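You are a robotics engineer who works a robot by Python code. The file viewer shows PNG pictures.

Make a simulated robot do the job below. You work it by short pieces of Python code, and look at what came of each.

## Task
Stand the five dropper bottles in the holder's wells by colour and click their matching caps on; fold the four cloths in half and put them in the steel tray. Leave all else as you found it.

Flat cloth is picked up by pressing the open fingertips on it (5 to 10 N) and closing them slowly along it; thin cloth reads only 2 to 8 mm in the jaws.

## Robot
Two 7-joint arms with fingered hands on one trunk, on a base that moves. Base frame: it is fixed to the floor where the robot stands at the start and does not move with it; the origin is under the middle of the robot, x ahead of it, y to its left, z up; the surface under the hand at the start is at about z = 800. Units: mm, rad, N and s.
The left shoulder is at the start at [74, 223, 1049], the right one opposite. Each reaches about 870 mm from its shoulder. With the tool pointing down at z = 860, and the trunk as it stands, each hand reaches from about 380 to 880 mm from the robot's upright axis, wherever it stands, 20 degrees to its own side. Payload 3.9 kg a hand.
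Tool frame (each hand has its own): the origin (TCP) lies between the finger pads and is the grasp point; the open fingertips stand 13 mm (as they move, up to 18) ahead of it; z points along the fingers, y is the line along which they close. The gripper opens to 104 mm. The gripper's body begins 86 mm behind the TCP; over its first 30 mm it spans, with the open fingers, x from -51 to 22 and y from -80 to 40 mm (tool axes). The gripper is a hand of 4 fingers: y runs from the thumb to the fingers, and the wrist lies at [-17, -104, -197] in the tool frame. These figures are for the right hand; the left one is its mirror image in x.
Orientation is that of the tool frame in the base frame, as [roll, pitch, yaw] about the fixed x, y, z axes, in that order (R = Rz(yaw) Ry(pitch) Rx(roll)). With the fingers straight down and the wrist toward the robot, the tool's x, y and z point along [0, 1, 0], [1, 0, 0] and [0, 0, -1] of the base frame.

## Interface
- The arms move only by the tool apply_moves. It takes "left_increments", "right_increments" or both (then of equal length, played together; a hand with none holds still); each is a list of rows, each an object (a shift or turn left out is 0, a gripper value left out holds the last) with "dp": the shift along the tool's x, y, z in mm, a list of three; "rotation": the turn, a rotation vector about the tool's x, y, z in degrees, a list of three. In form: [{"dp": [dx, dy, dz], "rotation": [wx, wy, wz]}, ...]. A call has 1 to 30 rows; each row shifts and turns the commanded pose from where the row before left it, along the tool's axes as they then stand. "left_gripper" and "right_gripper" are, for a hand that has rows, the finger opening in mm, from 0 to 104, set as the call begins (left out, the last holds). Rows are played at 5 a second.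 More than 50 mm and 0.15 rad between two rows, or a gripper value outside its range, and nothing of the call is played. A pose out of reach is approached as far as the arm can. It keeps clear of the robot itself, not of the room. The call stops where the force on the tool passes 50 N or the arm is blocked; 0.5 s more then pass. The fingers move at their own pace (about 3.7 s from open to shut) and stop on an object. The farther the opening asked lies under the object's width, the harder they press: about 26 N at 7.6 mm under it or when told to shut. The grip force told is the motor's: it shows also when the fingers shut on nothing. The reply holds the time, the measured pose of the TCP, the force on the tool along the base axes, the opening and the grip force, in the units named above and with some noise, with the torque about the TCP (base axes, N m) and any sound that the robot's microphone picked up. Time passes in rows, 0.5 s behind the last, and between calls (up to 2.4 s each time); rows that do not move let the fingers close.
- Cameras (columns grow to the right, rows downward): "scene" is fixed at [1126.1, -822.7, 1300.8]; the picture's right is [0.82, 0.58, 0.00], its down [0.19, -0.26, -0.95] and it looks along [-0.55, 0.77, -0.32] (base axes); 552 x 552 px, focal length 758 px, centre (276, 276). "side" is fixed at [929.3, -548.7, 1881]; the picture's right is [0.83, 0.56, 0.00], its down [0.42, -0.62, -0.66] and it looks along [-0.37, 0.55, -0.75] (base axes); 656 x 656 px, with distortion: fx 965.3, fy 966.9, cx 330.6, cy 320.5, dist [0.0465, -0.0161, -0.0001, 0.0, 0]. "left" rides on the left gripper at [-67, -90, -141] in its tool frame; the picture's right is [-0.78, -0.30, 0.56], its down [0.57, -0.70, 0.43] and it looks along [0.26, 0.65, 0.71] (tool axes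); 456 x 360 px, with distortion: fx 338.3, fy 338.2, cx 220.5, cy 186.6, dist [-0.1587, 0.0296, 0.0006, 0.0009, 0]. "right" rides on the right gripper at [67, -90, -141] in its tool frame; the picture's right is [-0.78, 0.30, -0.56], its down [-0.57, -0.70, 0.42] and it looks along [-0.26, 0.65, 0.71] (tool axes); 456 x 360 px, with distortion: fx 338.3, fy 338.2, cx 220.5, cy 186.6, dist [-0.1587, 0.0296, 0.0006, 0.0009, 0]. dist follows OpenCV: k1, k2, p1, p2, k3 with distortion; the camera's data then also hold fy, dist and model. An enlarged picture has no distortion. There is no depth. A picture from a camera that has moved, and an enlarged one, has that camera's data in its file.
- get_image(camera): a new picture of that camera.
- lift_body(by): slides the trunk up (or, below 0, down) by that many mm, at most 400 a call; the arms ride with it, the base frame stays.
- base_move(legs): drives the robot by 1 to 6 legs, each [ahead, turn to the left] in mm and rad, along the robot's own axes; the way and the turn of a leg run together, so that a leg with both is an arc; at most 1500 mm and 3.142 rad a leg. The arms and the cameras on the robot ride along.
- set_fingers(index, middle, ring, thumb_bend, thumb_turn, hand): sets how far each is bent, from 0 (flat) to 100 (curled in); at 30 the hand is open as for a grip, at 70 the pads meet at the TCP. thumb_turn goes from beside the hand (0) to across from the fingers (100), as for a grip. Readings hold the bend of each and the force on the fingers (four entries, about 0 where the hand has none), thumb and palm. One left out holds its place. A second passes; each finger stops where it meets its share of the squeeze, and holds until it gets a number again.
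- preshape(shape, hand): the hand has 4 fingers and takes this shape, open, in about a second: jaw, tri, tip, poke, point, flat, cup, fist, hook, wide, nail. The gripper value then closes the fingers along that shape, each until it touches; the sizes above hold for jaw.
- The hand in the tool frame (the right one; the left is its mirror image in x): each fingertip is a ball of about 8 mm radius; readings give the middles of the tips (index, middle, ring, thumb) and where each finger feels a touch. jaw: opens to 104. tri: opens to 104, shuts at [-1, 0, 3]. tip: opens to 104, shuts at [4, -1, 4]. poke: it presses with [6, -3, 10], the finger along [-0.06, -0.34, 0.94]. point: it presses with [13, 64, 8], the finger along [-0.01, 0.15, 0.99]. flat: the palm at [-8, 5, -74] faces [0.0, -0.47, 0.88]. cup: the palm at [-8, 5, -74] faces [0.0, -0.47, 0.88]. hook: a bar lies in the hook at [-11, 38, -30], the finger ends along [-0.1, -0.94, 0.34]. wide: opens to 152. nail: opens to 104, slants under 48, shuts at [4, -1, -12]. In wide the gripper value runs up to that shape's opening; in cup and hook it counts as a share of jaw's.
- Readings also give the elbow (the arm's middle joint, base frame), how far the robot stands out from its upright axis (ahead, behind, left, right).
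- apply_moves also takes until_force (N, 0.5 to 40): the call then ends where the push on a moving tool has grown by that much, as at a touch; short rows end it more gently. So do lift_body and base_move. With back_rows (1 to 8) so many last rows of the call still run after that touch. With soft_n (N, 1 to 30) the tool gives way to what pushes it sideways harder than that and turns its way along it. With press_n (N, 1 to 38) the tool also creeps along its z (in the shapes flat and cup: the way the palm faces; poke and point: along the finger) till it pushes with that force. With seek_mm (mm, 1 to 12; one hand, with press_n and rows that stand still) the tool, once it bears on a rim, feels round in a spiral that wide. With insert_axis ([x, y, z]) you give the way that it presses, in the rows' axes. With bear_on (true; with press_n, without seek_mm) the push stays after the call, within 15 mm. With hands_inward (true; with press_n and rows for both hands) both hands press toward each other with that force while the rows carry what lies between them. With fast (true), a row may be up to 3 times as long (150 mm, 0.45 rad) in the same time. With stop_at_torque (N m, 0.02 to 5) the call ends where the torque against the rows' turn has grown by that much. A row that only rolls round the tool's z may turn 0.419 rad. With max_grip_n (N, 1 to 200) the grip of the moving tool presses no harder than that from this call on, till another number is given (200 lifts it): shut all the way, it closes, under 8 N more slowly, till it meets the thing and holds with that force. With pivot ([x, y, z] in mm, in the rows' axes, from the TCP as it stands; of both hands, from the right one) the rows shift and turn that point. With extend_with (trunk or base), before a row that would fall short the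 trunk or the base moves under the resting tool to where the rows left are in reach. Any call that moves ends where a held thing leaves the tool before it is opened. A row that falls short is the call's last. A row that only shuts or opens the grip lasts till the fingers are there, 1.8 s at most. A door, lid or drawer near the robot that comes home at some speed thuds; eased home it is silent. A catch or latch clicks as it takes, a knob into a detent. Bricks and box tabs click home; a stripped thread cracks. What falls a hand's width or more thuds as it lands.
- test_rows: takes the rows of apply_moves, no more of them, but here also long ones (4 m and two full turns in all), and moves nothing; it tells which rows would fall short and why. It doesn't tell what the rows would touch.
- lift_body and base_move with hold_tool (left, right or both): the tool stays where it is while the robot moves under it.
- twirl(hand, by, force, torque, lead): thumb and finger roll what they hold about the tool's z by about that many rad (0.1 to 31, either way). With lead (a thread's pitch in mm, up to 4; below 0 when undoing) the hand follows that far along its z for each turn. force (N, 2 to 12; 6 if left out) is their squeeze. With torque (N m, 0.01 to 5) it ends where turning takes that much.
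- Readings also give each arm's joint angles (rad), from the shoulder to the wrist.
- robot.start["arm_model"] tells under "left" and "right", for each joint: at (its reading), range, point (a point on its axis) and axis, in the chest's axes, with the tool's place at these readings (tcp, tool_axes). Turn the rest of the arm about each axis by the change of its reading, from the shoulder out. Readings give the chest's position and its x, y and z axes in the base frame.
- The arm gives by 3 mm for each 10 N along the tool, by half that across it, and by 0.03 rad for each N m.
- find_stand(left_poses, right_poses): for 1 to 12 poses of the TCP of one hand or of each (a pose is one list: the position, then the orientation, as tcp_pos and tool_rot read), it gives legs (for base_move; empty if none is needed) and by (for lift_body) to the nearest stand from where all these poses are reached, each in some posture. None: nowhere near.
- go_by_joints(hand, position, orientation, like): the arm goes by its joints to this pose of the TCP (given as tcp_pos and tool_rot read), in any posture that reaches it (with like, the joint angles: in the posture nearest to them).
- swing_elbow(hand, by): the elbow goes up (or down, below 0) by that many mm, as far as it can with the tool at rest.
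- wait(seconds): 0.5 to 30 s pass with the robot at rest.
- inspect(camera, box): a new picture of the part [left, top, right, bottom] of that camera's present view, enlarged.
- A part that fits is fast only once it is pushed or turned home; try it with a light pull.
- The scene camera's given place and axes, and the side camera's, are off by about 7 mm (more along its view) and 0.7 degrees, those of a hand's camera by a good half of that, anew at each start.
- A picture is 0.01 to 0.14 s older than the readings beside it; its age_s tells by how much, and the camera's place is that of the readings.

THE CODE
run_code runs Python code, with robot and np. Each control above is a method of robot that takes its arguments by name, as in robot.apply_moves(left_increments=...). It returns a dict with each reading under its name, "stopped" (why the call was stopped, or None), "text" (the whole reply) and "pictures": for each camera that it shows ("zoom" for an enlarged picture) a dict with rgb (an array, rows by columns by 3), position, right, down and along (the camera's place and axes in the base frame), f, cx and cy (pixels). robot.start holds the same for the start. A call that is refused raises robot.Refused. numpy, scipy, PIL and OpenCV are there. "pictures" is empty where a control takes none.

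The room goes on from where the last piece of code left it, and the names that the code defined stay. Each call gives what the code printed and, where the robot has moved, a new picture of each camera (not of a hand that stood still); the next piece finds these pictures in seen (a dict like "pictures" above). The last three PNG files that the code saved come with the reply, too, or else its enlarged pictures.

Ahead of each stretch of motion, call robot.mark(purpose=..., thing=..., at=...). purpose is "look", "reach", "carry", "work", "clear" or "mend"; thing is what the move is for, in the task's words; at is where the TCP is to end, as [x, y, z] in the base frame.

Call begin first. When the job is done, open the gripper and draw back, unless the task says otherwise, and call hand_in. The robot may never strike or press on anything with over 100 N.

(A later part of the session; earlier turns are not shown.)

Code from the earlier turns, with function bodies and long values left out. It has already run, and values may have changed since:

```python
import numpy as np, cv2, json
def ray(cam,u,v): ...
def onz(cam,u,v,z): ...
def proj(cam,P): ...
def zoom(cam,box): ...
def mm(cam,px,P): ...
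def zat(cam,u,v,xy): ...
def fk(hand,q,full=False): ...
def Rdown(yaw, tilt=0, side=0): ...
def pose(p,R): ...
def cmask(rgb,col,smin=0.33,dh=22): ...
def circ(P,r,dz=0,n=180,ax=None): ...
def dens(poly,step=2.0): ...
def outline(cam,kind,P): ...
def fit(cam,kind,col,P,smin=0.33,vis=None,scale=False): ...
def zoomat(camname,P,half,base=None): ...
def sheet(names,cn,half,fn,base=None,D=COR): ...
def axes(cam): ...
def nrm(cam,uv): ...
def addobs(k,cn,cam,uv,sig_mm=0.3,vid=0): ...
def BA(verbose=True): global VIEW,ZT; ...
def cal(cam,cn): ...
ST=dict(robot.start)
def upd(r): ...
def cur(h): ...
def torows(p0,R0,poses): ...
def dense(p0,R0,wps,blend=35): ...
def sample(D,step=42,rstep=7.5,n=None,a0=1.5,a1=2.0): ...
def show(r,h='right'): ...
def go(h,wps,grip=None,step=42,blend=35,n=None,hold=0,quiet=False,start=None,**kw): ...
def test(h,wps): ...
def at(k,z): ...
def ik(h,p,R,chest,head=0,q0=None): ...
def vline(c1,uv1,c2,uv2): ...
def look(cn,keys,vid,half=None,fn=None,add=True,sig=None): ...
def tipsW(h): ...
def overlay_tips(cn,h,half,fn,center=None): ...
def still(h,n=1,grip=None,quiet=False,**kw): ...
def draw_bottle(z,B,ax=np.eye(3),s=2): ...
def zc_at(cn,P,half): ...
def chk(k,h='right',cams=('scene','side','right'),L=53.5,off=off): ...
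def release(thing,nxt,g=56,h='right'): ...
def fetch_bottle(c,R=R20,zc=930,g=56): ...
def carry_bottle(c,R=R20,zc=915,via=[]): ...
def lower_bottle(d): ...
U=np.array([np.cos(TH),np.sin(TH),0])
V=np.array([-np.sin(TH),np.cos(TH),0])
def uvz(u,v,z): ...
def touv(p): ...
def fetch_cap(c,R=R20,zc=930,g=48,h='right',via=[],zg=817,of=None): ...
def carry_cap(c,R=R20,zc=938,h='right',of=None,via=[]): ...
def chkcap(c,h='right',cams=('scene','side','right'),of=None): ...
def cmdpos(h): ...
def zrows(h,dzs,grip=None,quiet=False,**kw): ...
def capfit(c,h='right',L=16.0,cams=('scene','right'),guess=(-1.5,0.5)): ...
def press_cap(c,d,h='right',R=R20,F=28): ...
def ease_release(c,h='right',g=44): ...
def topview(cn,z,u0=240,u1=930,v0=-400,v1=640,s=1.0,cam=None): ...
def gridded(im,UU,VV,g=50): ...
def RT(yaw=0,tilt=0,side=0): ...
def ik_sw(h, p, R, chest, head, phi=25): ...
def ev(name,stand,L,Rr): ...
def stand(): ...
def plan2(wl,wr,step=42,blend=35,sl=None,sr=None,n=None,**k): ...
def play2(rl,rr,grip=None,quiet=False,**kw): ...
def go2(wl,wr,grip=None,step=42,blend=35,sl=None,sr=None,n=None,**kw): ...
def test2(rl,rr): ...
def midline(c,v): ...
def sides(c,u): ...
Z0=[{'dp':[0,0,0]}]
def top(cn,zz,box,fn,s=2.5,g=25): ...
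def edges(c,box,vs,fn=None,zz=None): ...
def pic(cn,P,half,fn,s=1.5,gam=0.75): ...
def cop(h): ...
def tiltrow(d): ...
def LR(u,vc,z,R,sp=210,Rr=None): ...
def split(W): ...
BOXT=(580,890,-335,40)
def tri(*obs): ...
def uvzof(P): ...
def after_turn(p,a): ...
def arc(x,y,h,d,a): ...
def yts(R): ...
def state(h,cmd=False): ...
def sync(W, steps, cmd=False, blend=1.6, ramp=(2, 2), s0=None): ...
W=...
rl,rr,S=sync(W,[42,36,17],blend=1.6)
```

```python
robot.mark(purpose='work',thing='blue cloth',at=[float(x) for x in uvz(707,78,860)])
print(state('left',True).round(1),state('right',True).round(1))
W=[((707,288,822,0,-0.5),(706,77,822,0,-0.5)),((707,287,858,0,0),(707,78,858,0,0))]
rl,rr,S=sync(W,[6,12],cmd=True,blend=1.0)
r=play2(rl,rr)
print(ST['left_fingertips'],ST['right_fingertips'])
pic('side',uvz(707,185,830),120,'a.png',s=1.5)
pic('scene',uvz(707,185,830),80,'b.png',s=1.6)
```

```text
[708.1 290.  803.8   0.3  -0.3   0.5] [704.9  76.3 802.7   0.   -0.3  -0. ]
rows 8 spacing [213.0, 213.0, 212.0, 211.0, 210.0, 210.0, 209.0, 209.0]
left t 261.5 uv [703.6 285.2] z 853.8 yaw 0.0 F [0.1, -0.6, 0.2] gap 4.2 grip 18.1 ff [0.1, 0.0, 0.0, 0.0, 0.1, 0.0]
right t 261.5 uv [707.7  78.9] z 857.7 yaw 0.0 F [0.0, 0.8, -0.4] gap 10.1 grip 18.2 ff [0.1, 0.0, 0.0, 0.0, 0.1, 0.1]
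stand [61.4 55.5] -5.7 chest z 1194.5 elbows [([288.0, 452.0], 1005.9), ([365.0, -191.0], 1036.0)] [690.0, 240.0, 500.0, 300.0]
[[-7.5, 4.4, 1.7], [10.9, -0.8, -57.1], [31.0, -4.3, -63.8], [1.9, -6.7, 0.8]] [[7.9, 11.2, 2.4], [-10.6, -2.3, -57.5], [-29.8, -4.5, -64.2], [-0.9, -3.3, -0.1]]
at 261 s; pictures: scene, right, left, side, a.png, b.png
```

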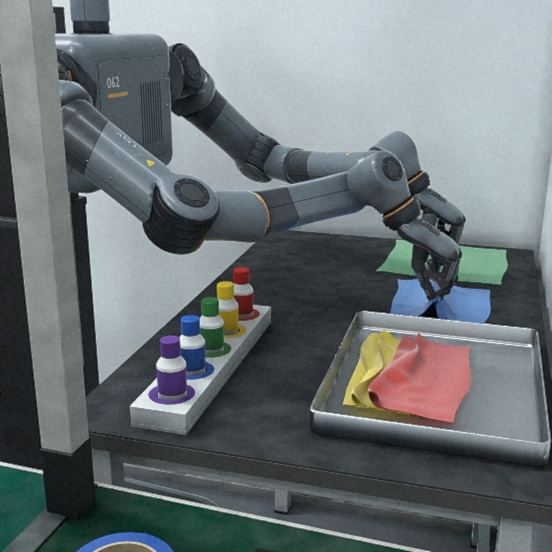

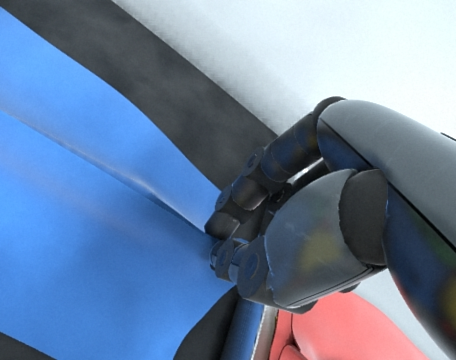

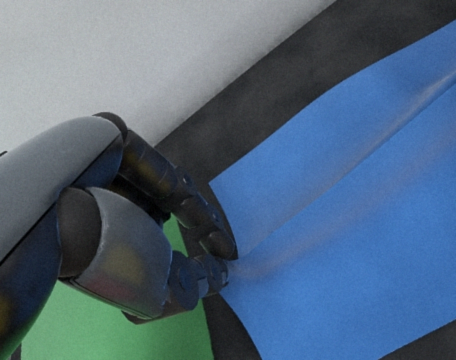

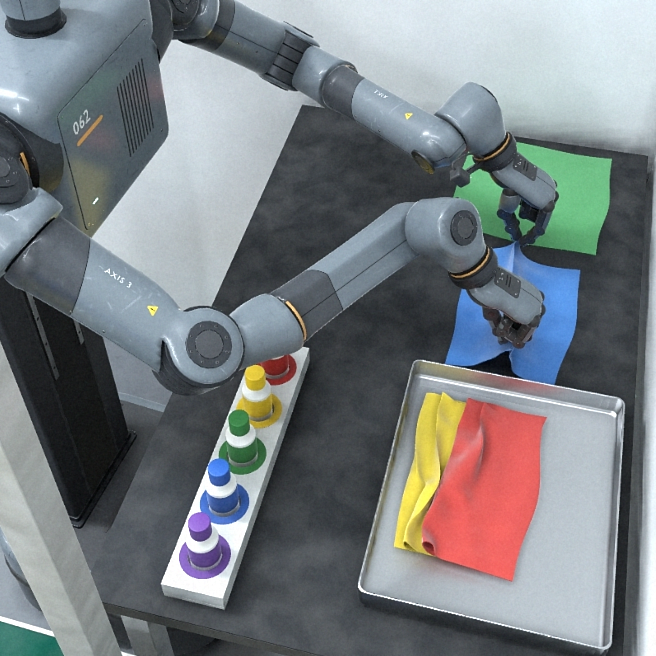

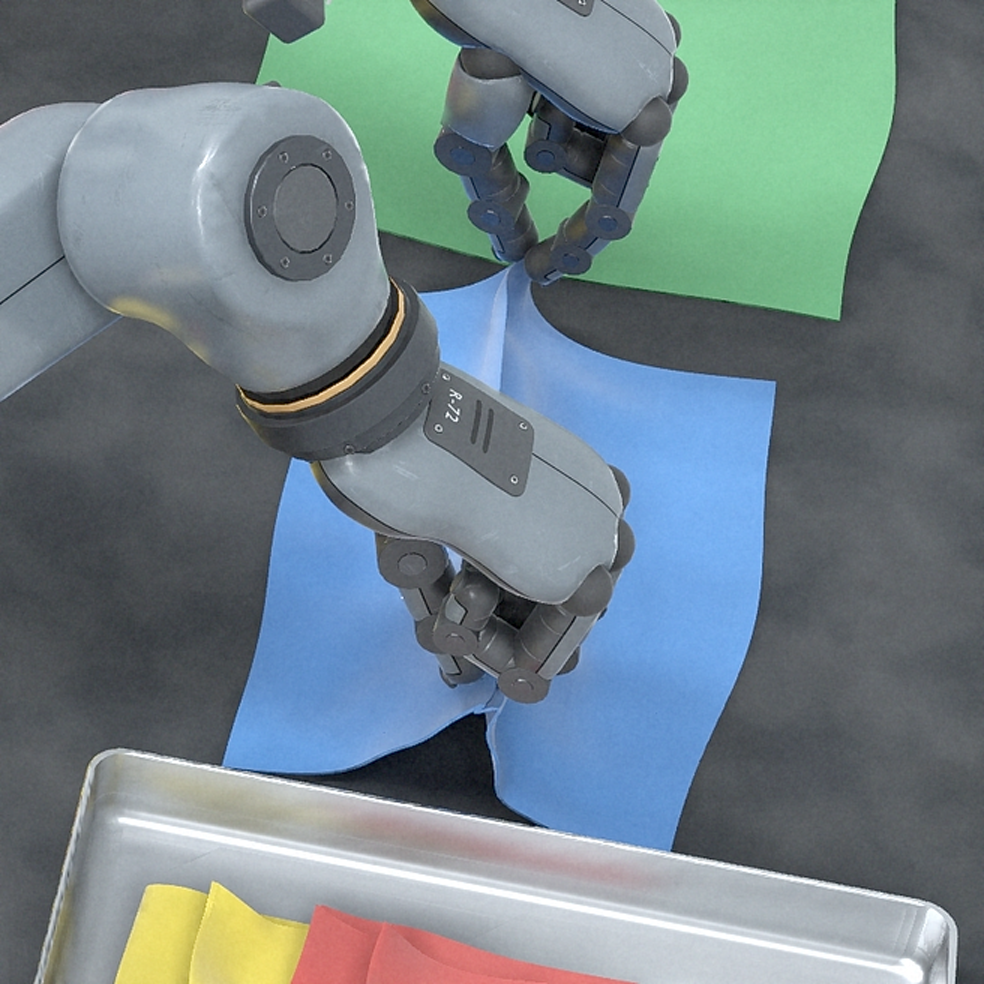

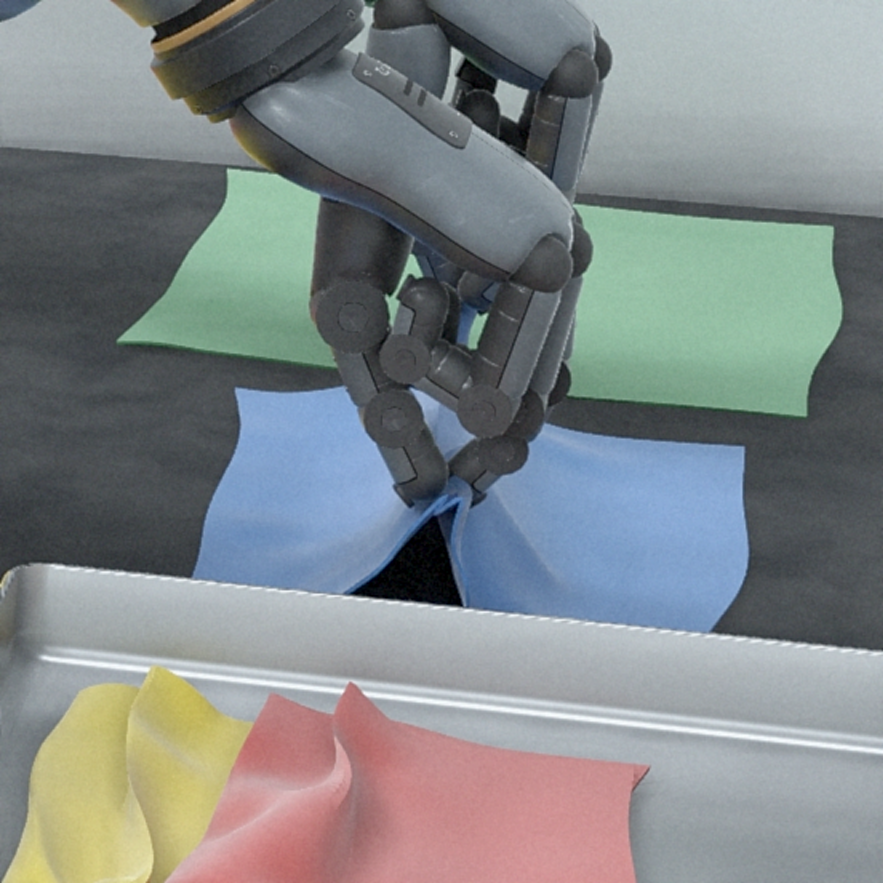

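```python
robot.mark(purpose='carry',thing='blue cloth',at=[float(x) for x in uvz(714,-239,828)])
W=[((709,286,935,0,2),(709,77,935,0,2)),
   ((730,245,975,0,6),(730,36,975,0,6)),
   ((838,-30,966,0,16),(838,-239,966,0,16))]
rl,rr,S=sync(W,[20,28,34],blend=1.8)
print(S[:,[0,1,2,6,7,8]].round()); test2(rl,rr)
r=play2(rl,rr)
c=uvz(838,-135,905)
zs=pic('side',c,140,'a.png',s=1.3)
zc=pic('scene',c,110,'b.png',s=1.5)
```

```text
rows 17 spacing [208.0, 208.0, 209.0, 209.0, 209.0, 209.0, 209.0, 209.0, 209.0, 209.0, 209.0, 209.0, 209.0, 209.0, 209.0, 209.0, 209.0]
[[ 708.  287.  863.  708.   79.  863.]
 [ 708.  287.  879.  708.   78.  879.]
 [ 708.  287.  898.  708.   78.  898.]
 [ 709.  286.  918.  709.   77.  918.]
 [ 712.  281.  936.  712.   72.  936.]
 [ 719.  266.  955.  719.   57.  955.]
 [ 729.  245.  969.  729.   36.  969.]
 [ 740.  218.  974.  740.    9.  974.]
 [ 752.  188.  973.  752.  -21.  973.]
 [ 765.  157.  972.  765.  -52.  972.]
 [ 777.  126.  971.  777.  -83.  971.]
 [ 789.   95.  970.  789. -114.  970.]
 [ 801.   65.  969.  801. -144.  969.]
 [ 813.   34.  968.  813. -175.  968.]
 [ 825.    3.  967.  825. -206.  967.]
 [ 835.  -21.  966.  835. -230.  966.]
 [ 838.  -30.  966.  838. -239.  966.]]
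every row is in reach
left t 265.4 uv [833.4 -32.3] z 962.7 yaw -0.1 F [0.3, -0.8, -0.4] gap 4.2 grip 18.4 ff [0.0, 0.0, 0.0, 0.0, 0.0, 0.0]
right t 265.4 uv [ 839.  -239.8] z 965.7 yaw -0.1 F [-0.3, 1.1, -0.1] gap 9.8 grip 18.0 ff [0.0, 0.0, 0.0, 0.0, 0.0, 0.1]
stand [61.4 55.5] -5.7 chest z 1194.5 elbows [([428.0, 221.0], 1072.9), ([344.0, -328.0], 1087.0)] [830.0, 240.0, 290.0, 440.0]
at 266 s; pictures: scene, right, left, side, a.png, b.png
```

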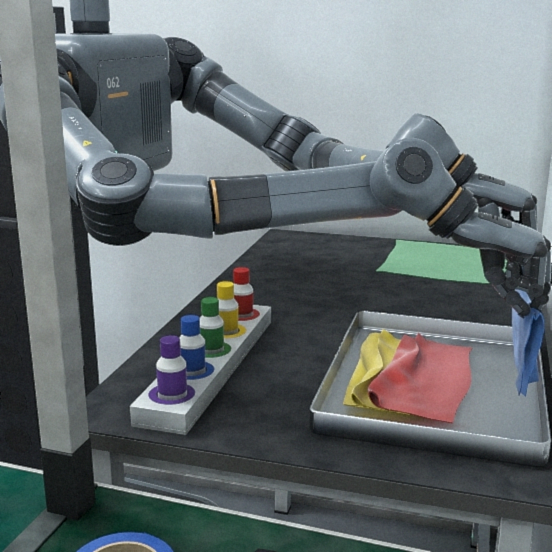

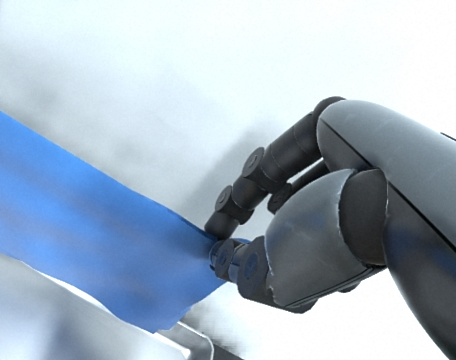

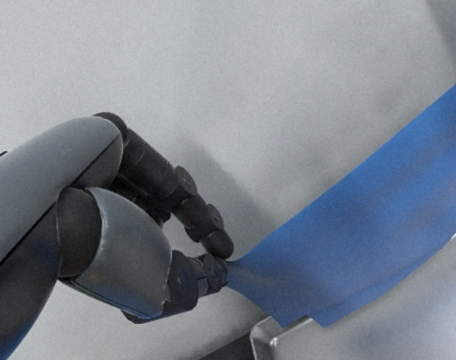

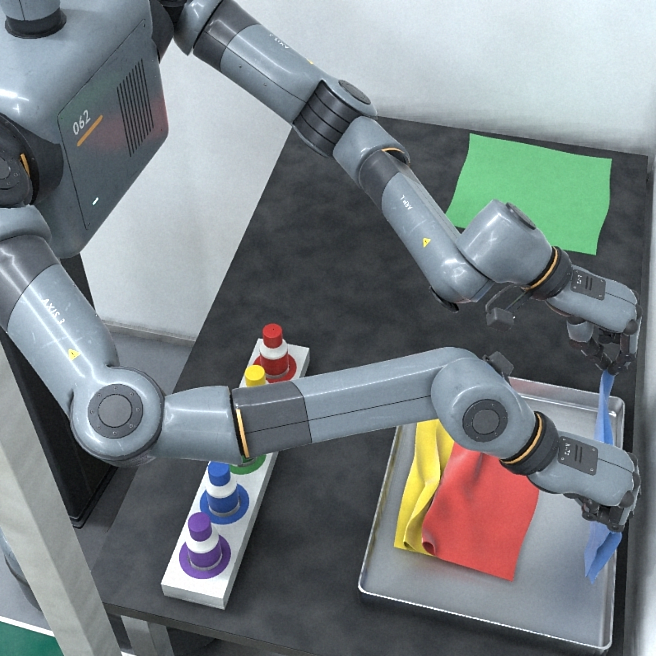

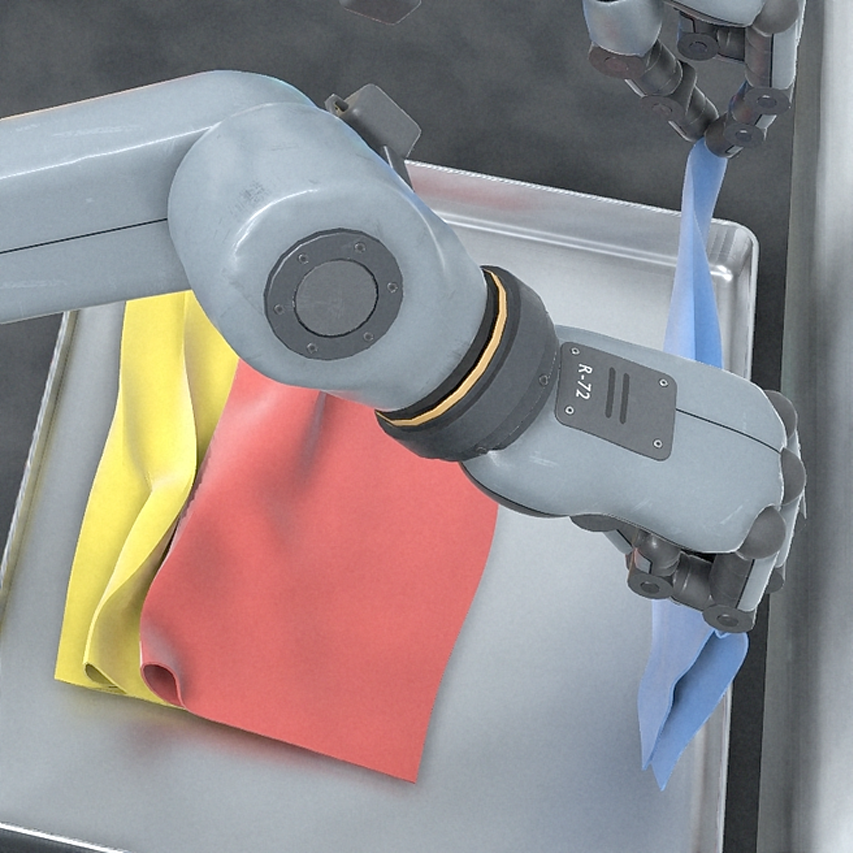

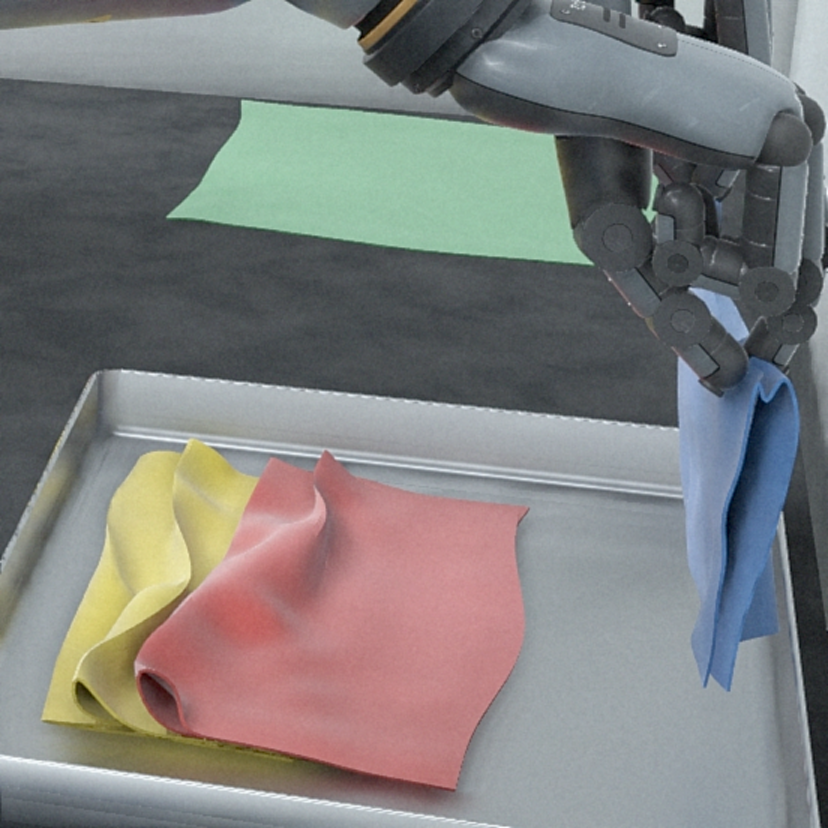

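```python
print(uvzof(tri((zs,645,770,1.3),(zc,704,687,1.5))),uvzof(tri((zs,663,790,1.3),(zc,728,691,1.5))))
zl=pic('left',uvz(838,-20,880),100,'a.png',s=2,gam=0.7)
zr=pic('right',uvz(838,-130,870),175,'b.png',s=2,gam=0.9)
for u in (835,845,855): 
    o,d=ray(zc,776/1.5,634/1.5); t=(u-touv(o)[0])/touv(d)[0] if False else None
o,d=ray(zc,776/1.5,634/1.5)
for v in (-130,-60,-10):
    t=(v-o@V)/(d@V); print(uvzof(o+t*d))
```

```text
[ 843.4 -258.3  858.4] [ 850.1 -267.   862.3]
[ 874.4 -130.   820.1]
[881.1 -60.  787.2]
[885.9 -10.  763.7]
at 266 s; pictures: a.png, b.png
```

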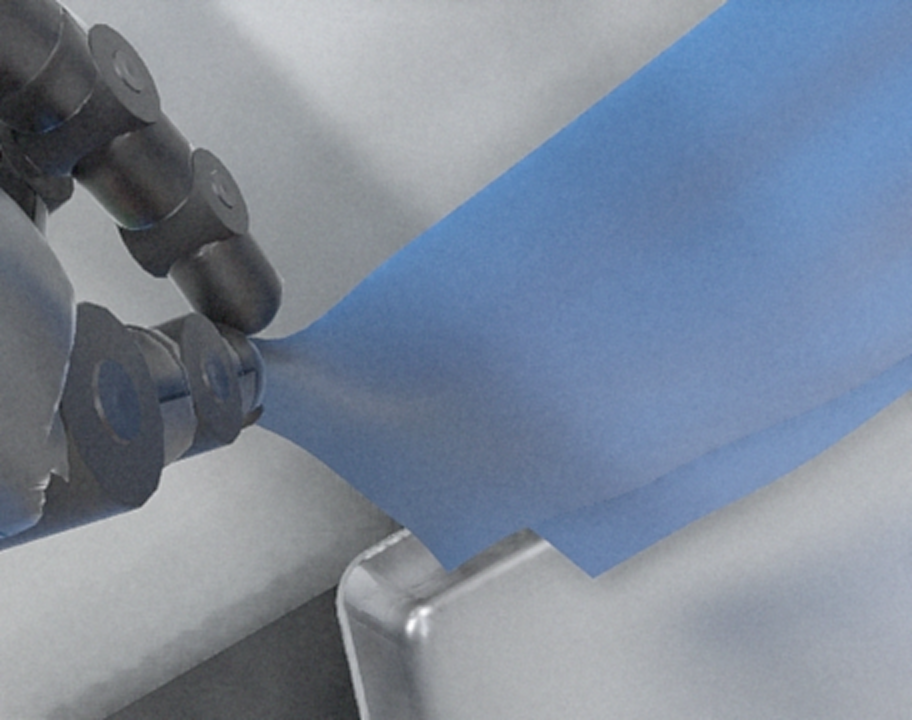

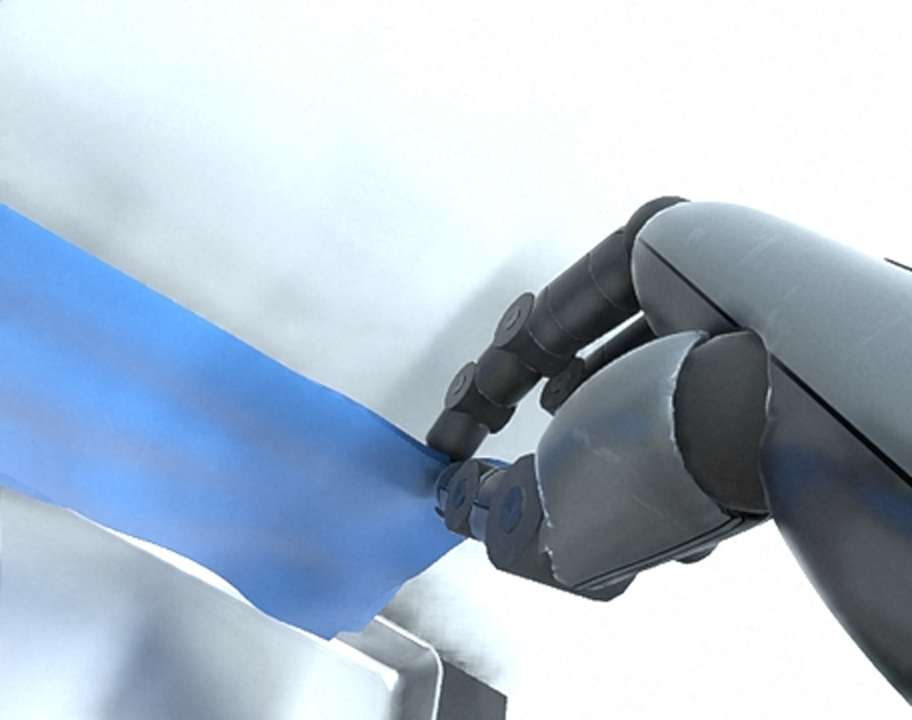

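```python
def onu(cam,x,y,s,u):
    o,d=ray(cam,(x+.5)/s-.5,(y+.5)/s-.5); return uvzof(o+d*(u-o@U)/(d@U))
for px in [(452,570),(527,528),(595,577),(750,487),(910,390),(910,352),(700,462)]:
    print(px,[onu(zl,*px,2,u).tolist() for u in (830,838,846)])
print('right cam')
for px in [(330,638),(375,615),(230,585),(60,505),(0,488)]:
    print(px,[onu(zr,*px,2,u).tolist() for u in (836,844)])
zc=pic('scene',uvz(845,-135,880),60,'a.png',s=1.6,gam=0.8)
zs=pic('side',uvz(845,-60,900),70,'b.png',s=1.4,gam=0.8)
```

```text
(452, 570) [[830.0, -19.9, 879.0], [838.0, -14.7, 866.4], [846.0, -9.5, 853.7]]
(527, 528) [[830.0, -37.8, 879.1], [838.0, -33.7, 866.4], [846.0, -29.7, 853.8]]
(595, 577) [[830.0, -39.1, 852.3], [838.0, -35.1, 838.0], [846.0, -31.1, 823.6]]
(750, 487) [[830.0, -76.1, 854.7], [838.0, -74.4, 840.5], [846.0, -72.8, 826.3]]
(910, 390) [[830.0, -111.1, 858.1], [838.0, -111.7, 844.1], [846.0, -112.4, 830.2]]
(910, 352) [[830.0, -114.8, 869.0], [838.0, -115.6, 855.7], [846.0, -116.5, 842.4]]
(700, 462) [[830.0, -72.2, 870.5], [838.0, -70.3, 857.3], [846.0, -68.4, 844.1]]
right cam
(330, 638) [[836.0, -252.7, 870.9], [844.0, -258.1, 857.4]]
(375, 615) [[836.0, -255.8, 896.3], [844.0, -261.4, 884.4]]
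(230, 585) [[836.0, -211.2, 870.3], [844.0, -213.9, 856.7]]
(60, 505) [[836.0, -150.8, 864.3], [844.0, -149.4, 850.3]]
(0, 488) [[836.0, -132.5, 856.5], [844.0, -129.9, 842.0]]
at 266 s; pictures: a.png, b.png
```

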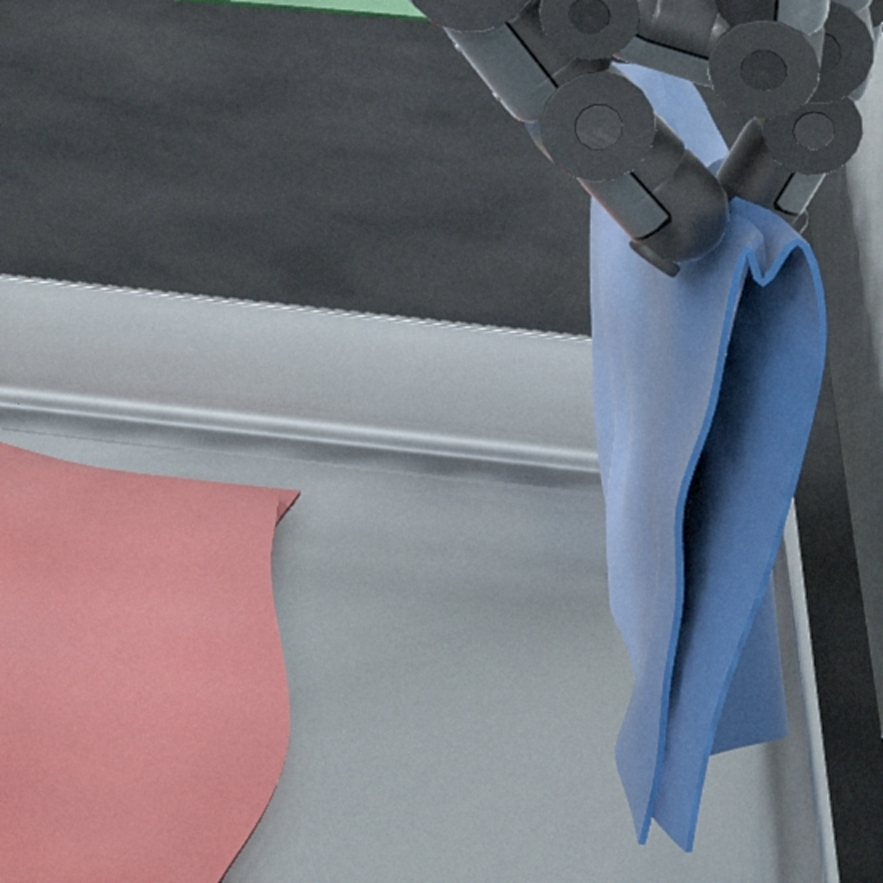

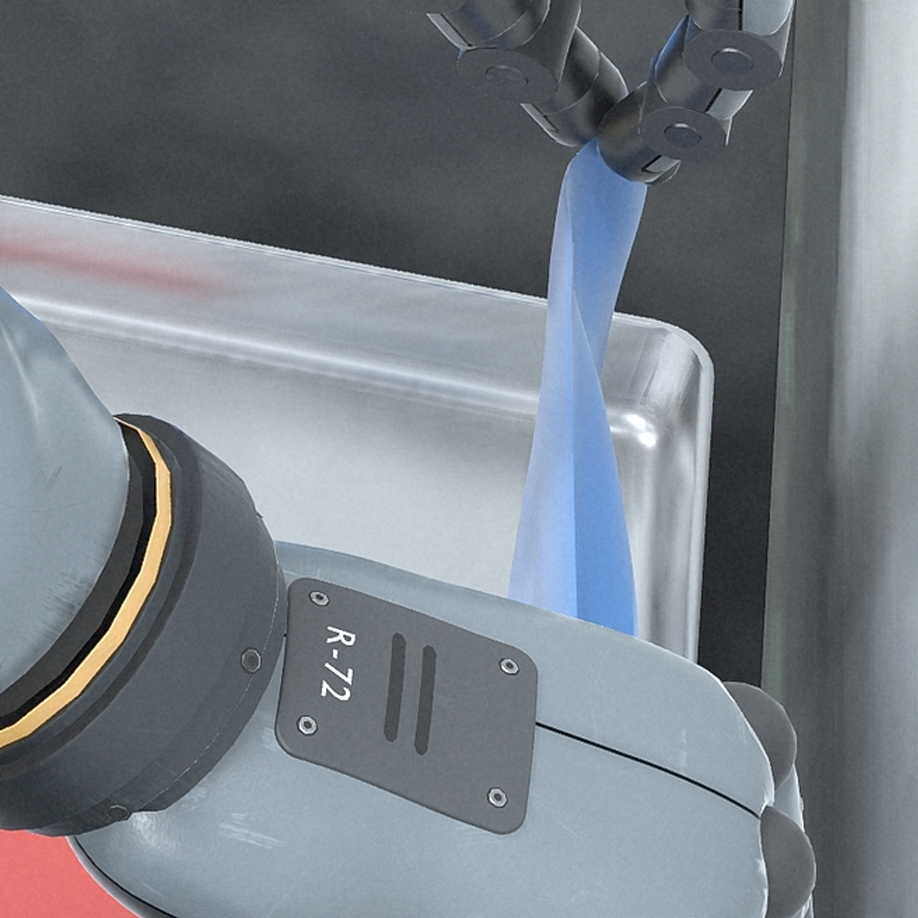

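```python
W=[((760,-24,976,0,12),(760,-233,976,0,12)),
   ((702,-22,970,0,10),(702,-231,970,0,10)),
   ((722,-24,946,0,10),(718,-233,946,0,10)),
   ((712,-32,928,0,10),(710,-241,928,0,10))]
rl,rr,S=sync(W,[28,22,9,8],blend=1.3)
print(S[:,[0,1,2,6,7,8]].round()); test2(rl,rr)
r=play2(rl,rr)
c=uvz(725,-135,860)
zs=pic('side',c,130,'a.png',s=1.3)
zc=pic('scene',c,80,'b.png',s=1.6)
zl=pic('left',uvz(715,-50,840),120,'c.png',s=2,gam=0.7)
```

```text
rows 14 spacing [209.0, 209.0, 209.0, 209.0, 209.0, 209.0, 209.0, 209.0, 209.0, 209.0, 209.0, 209.0, 209.0, 209.0]
[[ 828.  -30.  968.  829. -239.  967.]
 [ 805.  -28.  971.  805. -237.  970.]
 [ 779.  -26.  974.  780. -235.  973.]
 [ 756.  -24.  975.  756. -233.  975.]
 [ 735.  -23.  973.  735. -232.  973.]
 [ 715.  -22.  971.  715. -231.  971.]
 [ 705.  -22.  967.  705. -231.  967.]
 [ 709.  -23.  961.  708. -232.  961.]
 [ 715.  -23.  955.  712. -232.  955.]
 [ 720.  -24.  948.  716. -233.  948.]
 [ 720.  -26.  942.  716. -235.  942.]
 [ 716.  -28.  936.  714. -237.  936.]
 [ 713.  -31.  930.  711. -240.  930.]
 [ 712.  -32.  928.  710. -241.  928.]]
every row is in reach
left t 269.3 uv [707.5 -34.1] z 923.4 yaw -0.1 F [0.1, -0.9, -0.2] gap 4.2 grip 18.0 ff [0.0, 0.1, 0.0, 0.0, 0.0, 0.1]
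right t 269.3 uv [ 709.1 -241.2] z 927.6 yaw -0.0 F [0.0, 1.3, 0.1] gap 9.8 grip 17.8 ff [0.0, 0.1, 0.0, 0.1, 0.1, 0.0]
stand [61.4 55.5] -5.7 chest z 1194.1 elbows [([389.0, 266.0], 1009.0), ([252.0, -395.0], 1062.0)] [710.0, 240.0, 310.0, 510.0]
at 270 s; pictures: scene, right, left, side, a.png, b.png, c.png
```

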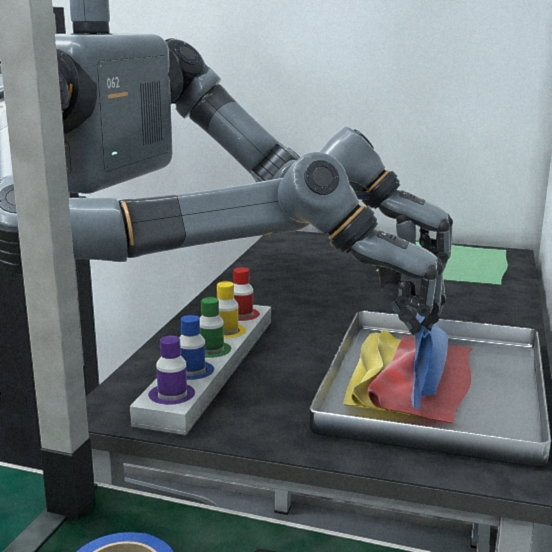

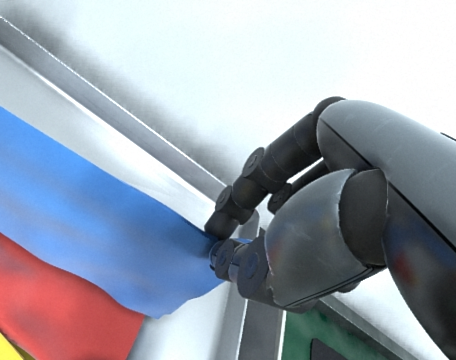

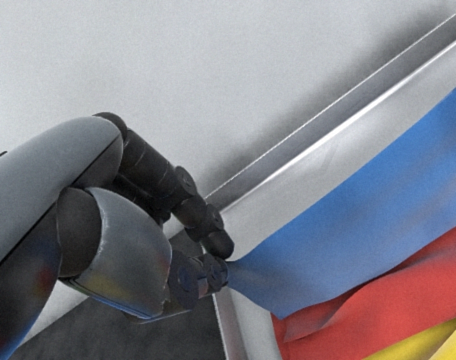

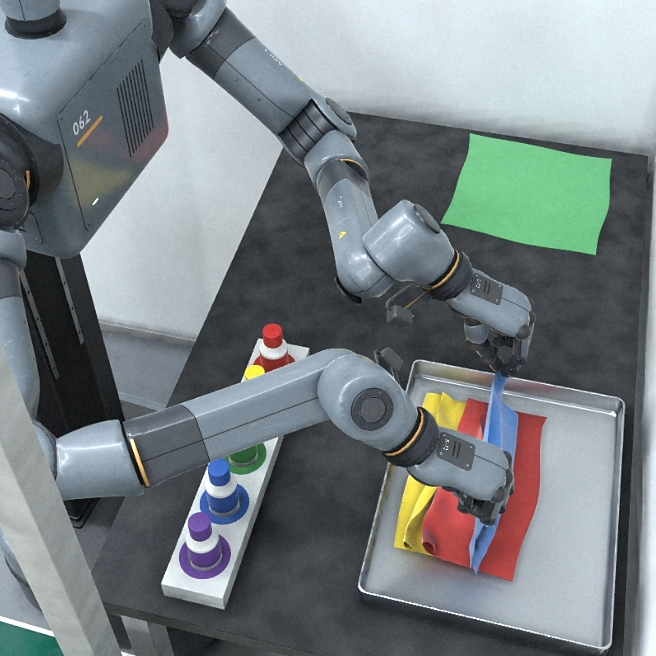

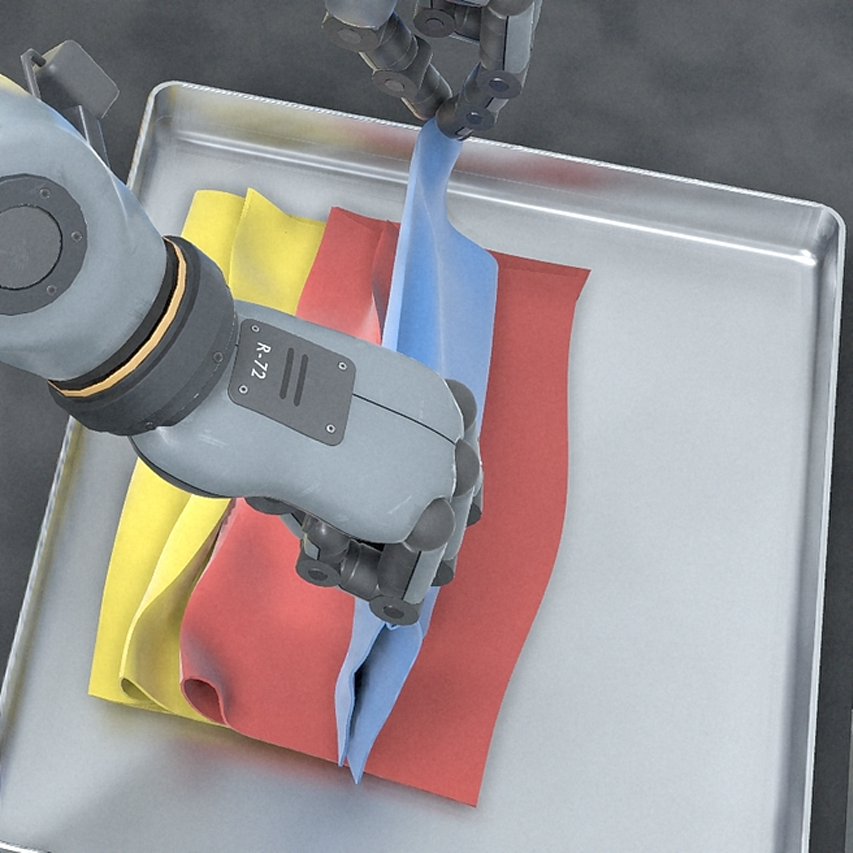

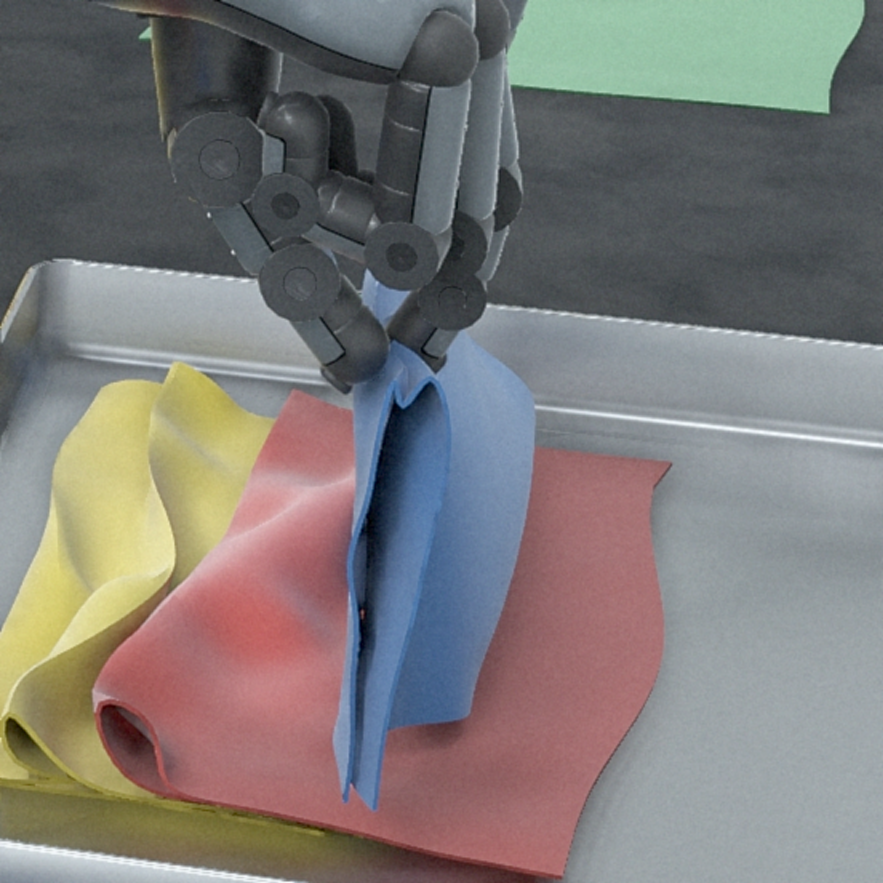

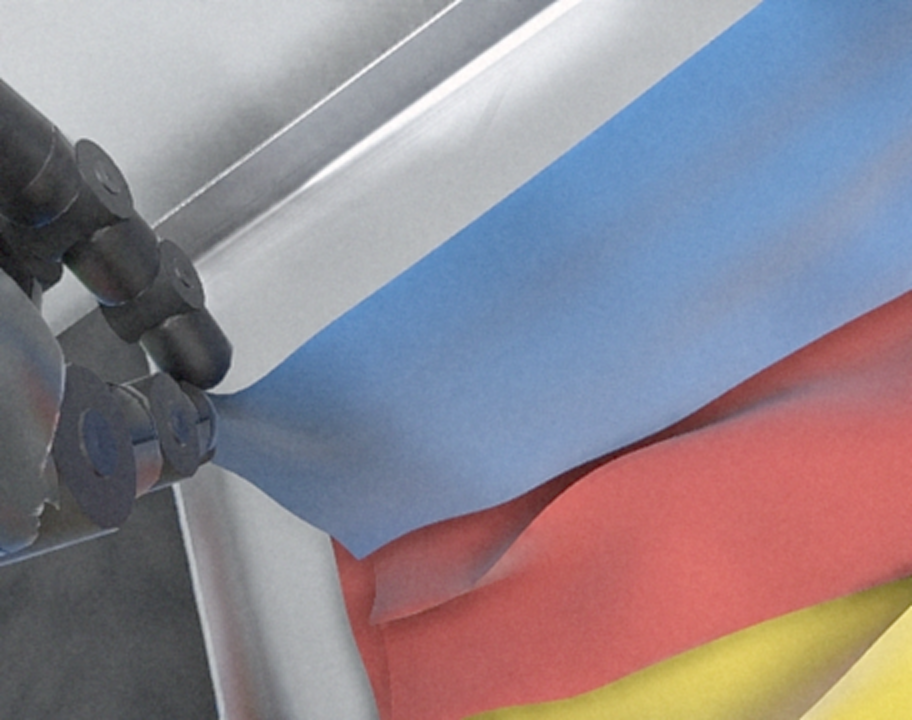

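```python
W=[((720,-33,918,0,10),(718,-242,920,0,10)),
   ((750,-34,897,0,11),(748,-243,898,0,10)),
   ((785,-34,864,0,12),(783,-243,864,0,10)),
   ((808,-34,838,0,13),(807,-243,838,0,10)),
   ((821,-34,823,0,13),(821,-243,822,0,10))]
rl,rr,S=sync(W,[9,14,16,16,12],blend=1.3)
print(S[:,[0,1,2,6,7,8]].round()); ok=test2(rl,rr)
if ok:
    r=play2(rl,rr)
    c=uvz(770,-135,820)
    zs=pic('side',c,130,'a.png',s=1.3)
    zc=pic('scene',c,90,'b.png',s=1.6)
```

```text
rows 13 spacing [209.0, 209.0, 209.0, 209.0, 209.0, 209.0, 209.0, 209.0, 209.0, 209.0, 209.0, 209.0, 209.0]
[[ 714.  -32.  925.  711. -241.  926.]
 [ 720.  -33.  919.  718. -242.  920.]
 [ 729.  -33.  912.  727. -242.  913.]
 [ 740.  -34.  904.  738. -243.  905.]
 [ 751.  -34.  896.  749. -243.  897.]
 [ 762.  -34.  886.  760. -243.  887.]
 [ 773.  -34.  876.  771. -243.  876.]
 [ 783.  -34.  865.  781. -243.  865.]
 [ 794.  -34.  854.  792. -243.  854.]
 [ 803.  -34.  843.  802. -243.  843.]
 [ 812.  -34.  834.  811. -243.  833.]
 [ 818.  -34.  826.  818. -243.  825.]
 [ 821.  -34.  823.  821. -243.  822.]]
every row is in reach
left t 273.2 uv [816.7 -36.8] z 819.3 yaw 0.3 F [0.3, -0.7, -0.1] gap 4.2 grip 17.7 ff [0.0, 0.1, 0.0, 0.0, 0.1, 0.0]
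right t 273.2 uv [ 820.9 -243.2] z 822.4 yaw -0.0 F [-0.3, 0.9, -0.1] gap 9.8 grip 17.9 ff [0.1, 0.0, 0.0, 0.0, 0.1, 0.0]
stand [61.4 55.5] -5.7 chest z 1194.1 elbows [([403.0, 195.0], 1042.0), ([339.0, -299.0], 1046.9)] [820.0, 240.0, 290.0, 400.0]
at 273 s; pictures: scene, right, left, side, a.png, b.png
```

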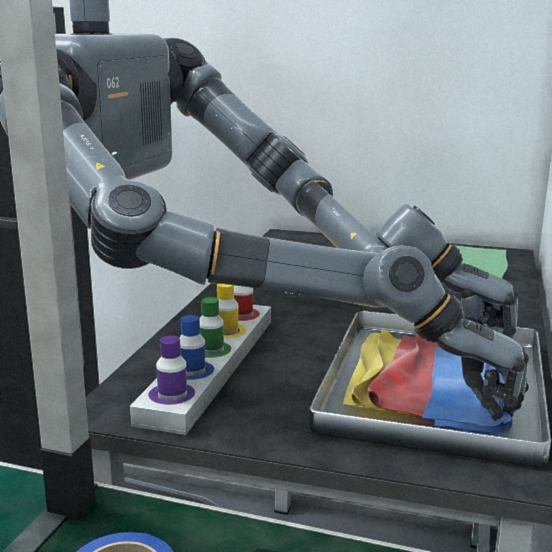

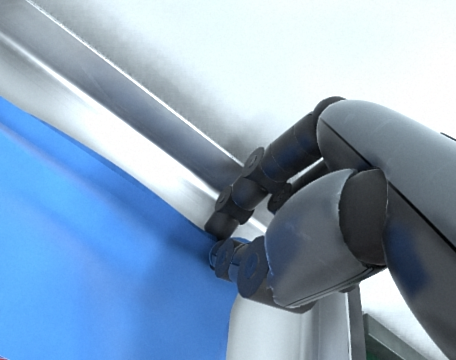

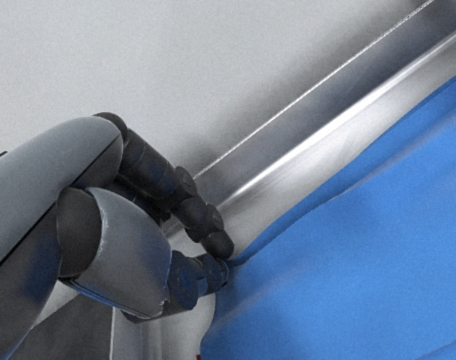

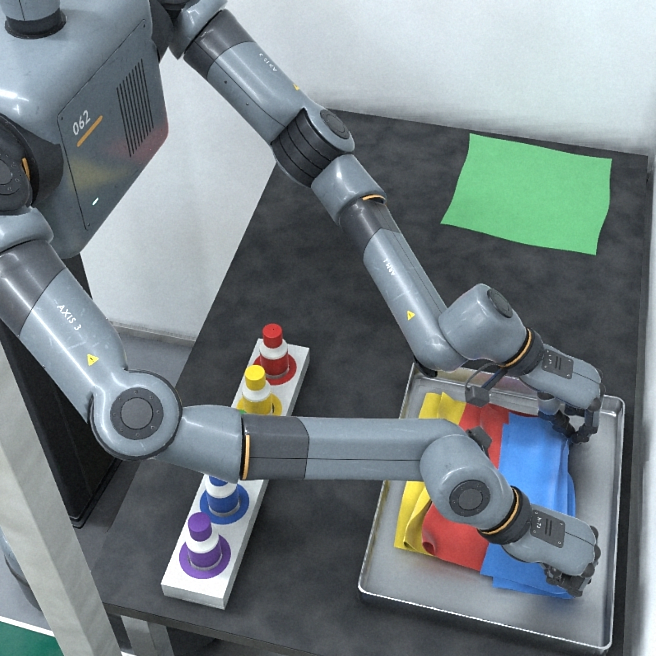

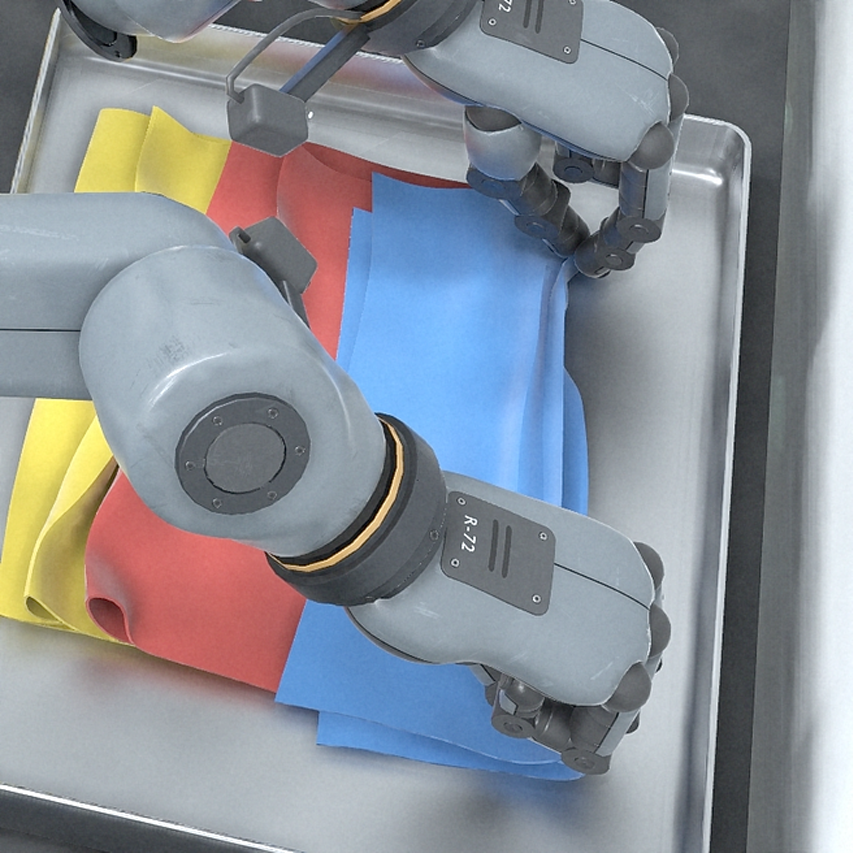

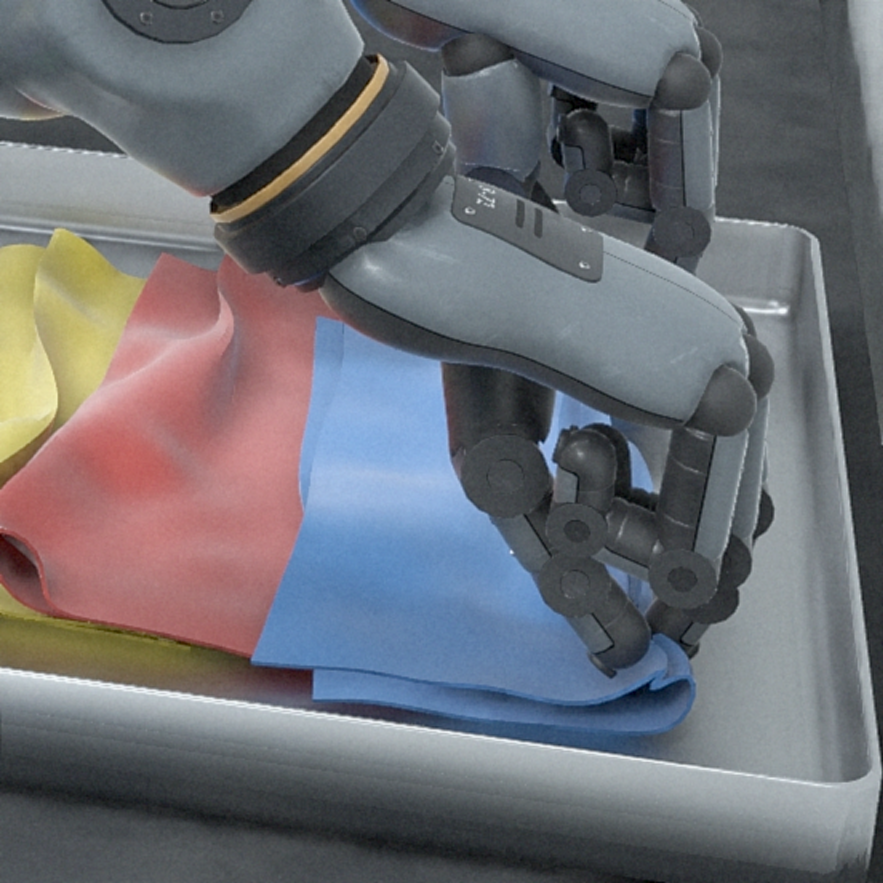

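```python
robot.mark(purpose='clear',thing='blue cloth',at=[float(x) for x in uvz(735,-110,885)])
W=[((826,-34,833,0,14),(828,-243,832,0,11)),
   ((822,-30,866,-2,13),(822,-238,866,-2,10)),
   ((775,110,885,-14,4),(730,-100,885,-14,4))]
rl,rr,S=sync(W,[9,17,38],blend=1.4)
print(S[:,[0,1,2,6,7,8]].round()); ok=test2(rl,rr)
if ok:
    r=play2(Z0,Z0,grip=22,quiet=True)
    r=play2(rl,rr)
    c=uvz(770,-135,820)
    zc=pic('scene',c,90,'b.png',s=1.6)
    im,UU,VV=top('side',812,BOXT,'c.png',s=2.2)
```

```text
rows 10 spacing [209.0, 209.0, 209.0, 208.0, 208.0, 209.0, 210.0, 212.0, 214.0, 215.0]
[[ 822.  -35.  826.  823. -243.  825.]
 [ 825.  -34.  833.  826. -243.  832.]
 [ 825.  -33.  845.  826. -241.  844.]
 [ 822.  -30.  859.  823. -238.  859.]
 [ 816.  -13.  868.  811. -222.  868.]
 [ 807.   15.  872.  792. -193.  872.]
 [ 797.   45.  876.  773. -164.  876.]
 [ 787.   74.  880.  754. -136.  880.]
 [ 778.  100.  884.  737. -110.  884.]
 [ 775.  110.  885.  730. -100.  885.]]
every row is in reach
left t 276.8 uv [770.5 108.6] z 880.5 yaw -14.2 F [0.0, 0.1, -0.1] gap 20.6 grip 0.0 ff [0.1, 0.0, 0.1, 0.0, 0.0, 0.0]
right t 276.8 uv [ 729.5 -100.6] z 885.6 yaw -13.5 F [0.0, 0.1, -0.4] gap 21.0 grip 0.0 ff [0.1, 0.0, 0.1, 0.0, 0.1, 0.0]
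stand [61.4 55.5] -5.7 chest z 1195.1 elbows [([385.0, 367.0], 1032.2), ([326.0, -286.0], 1023.1)] [740.0, 240.0, 420.0, 390.0]
at 277 s; pictures: scene, right, left, side, b.png, c.png
```

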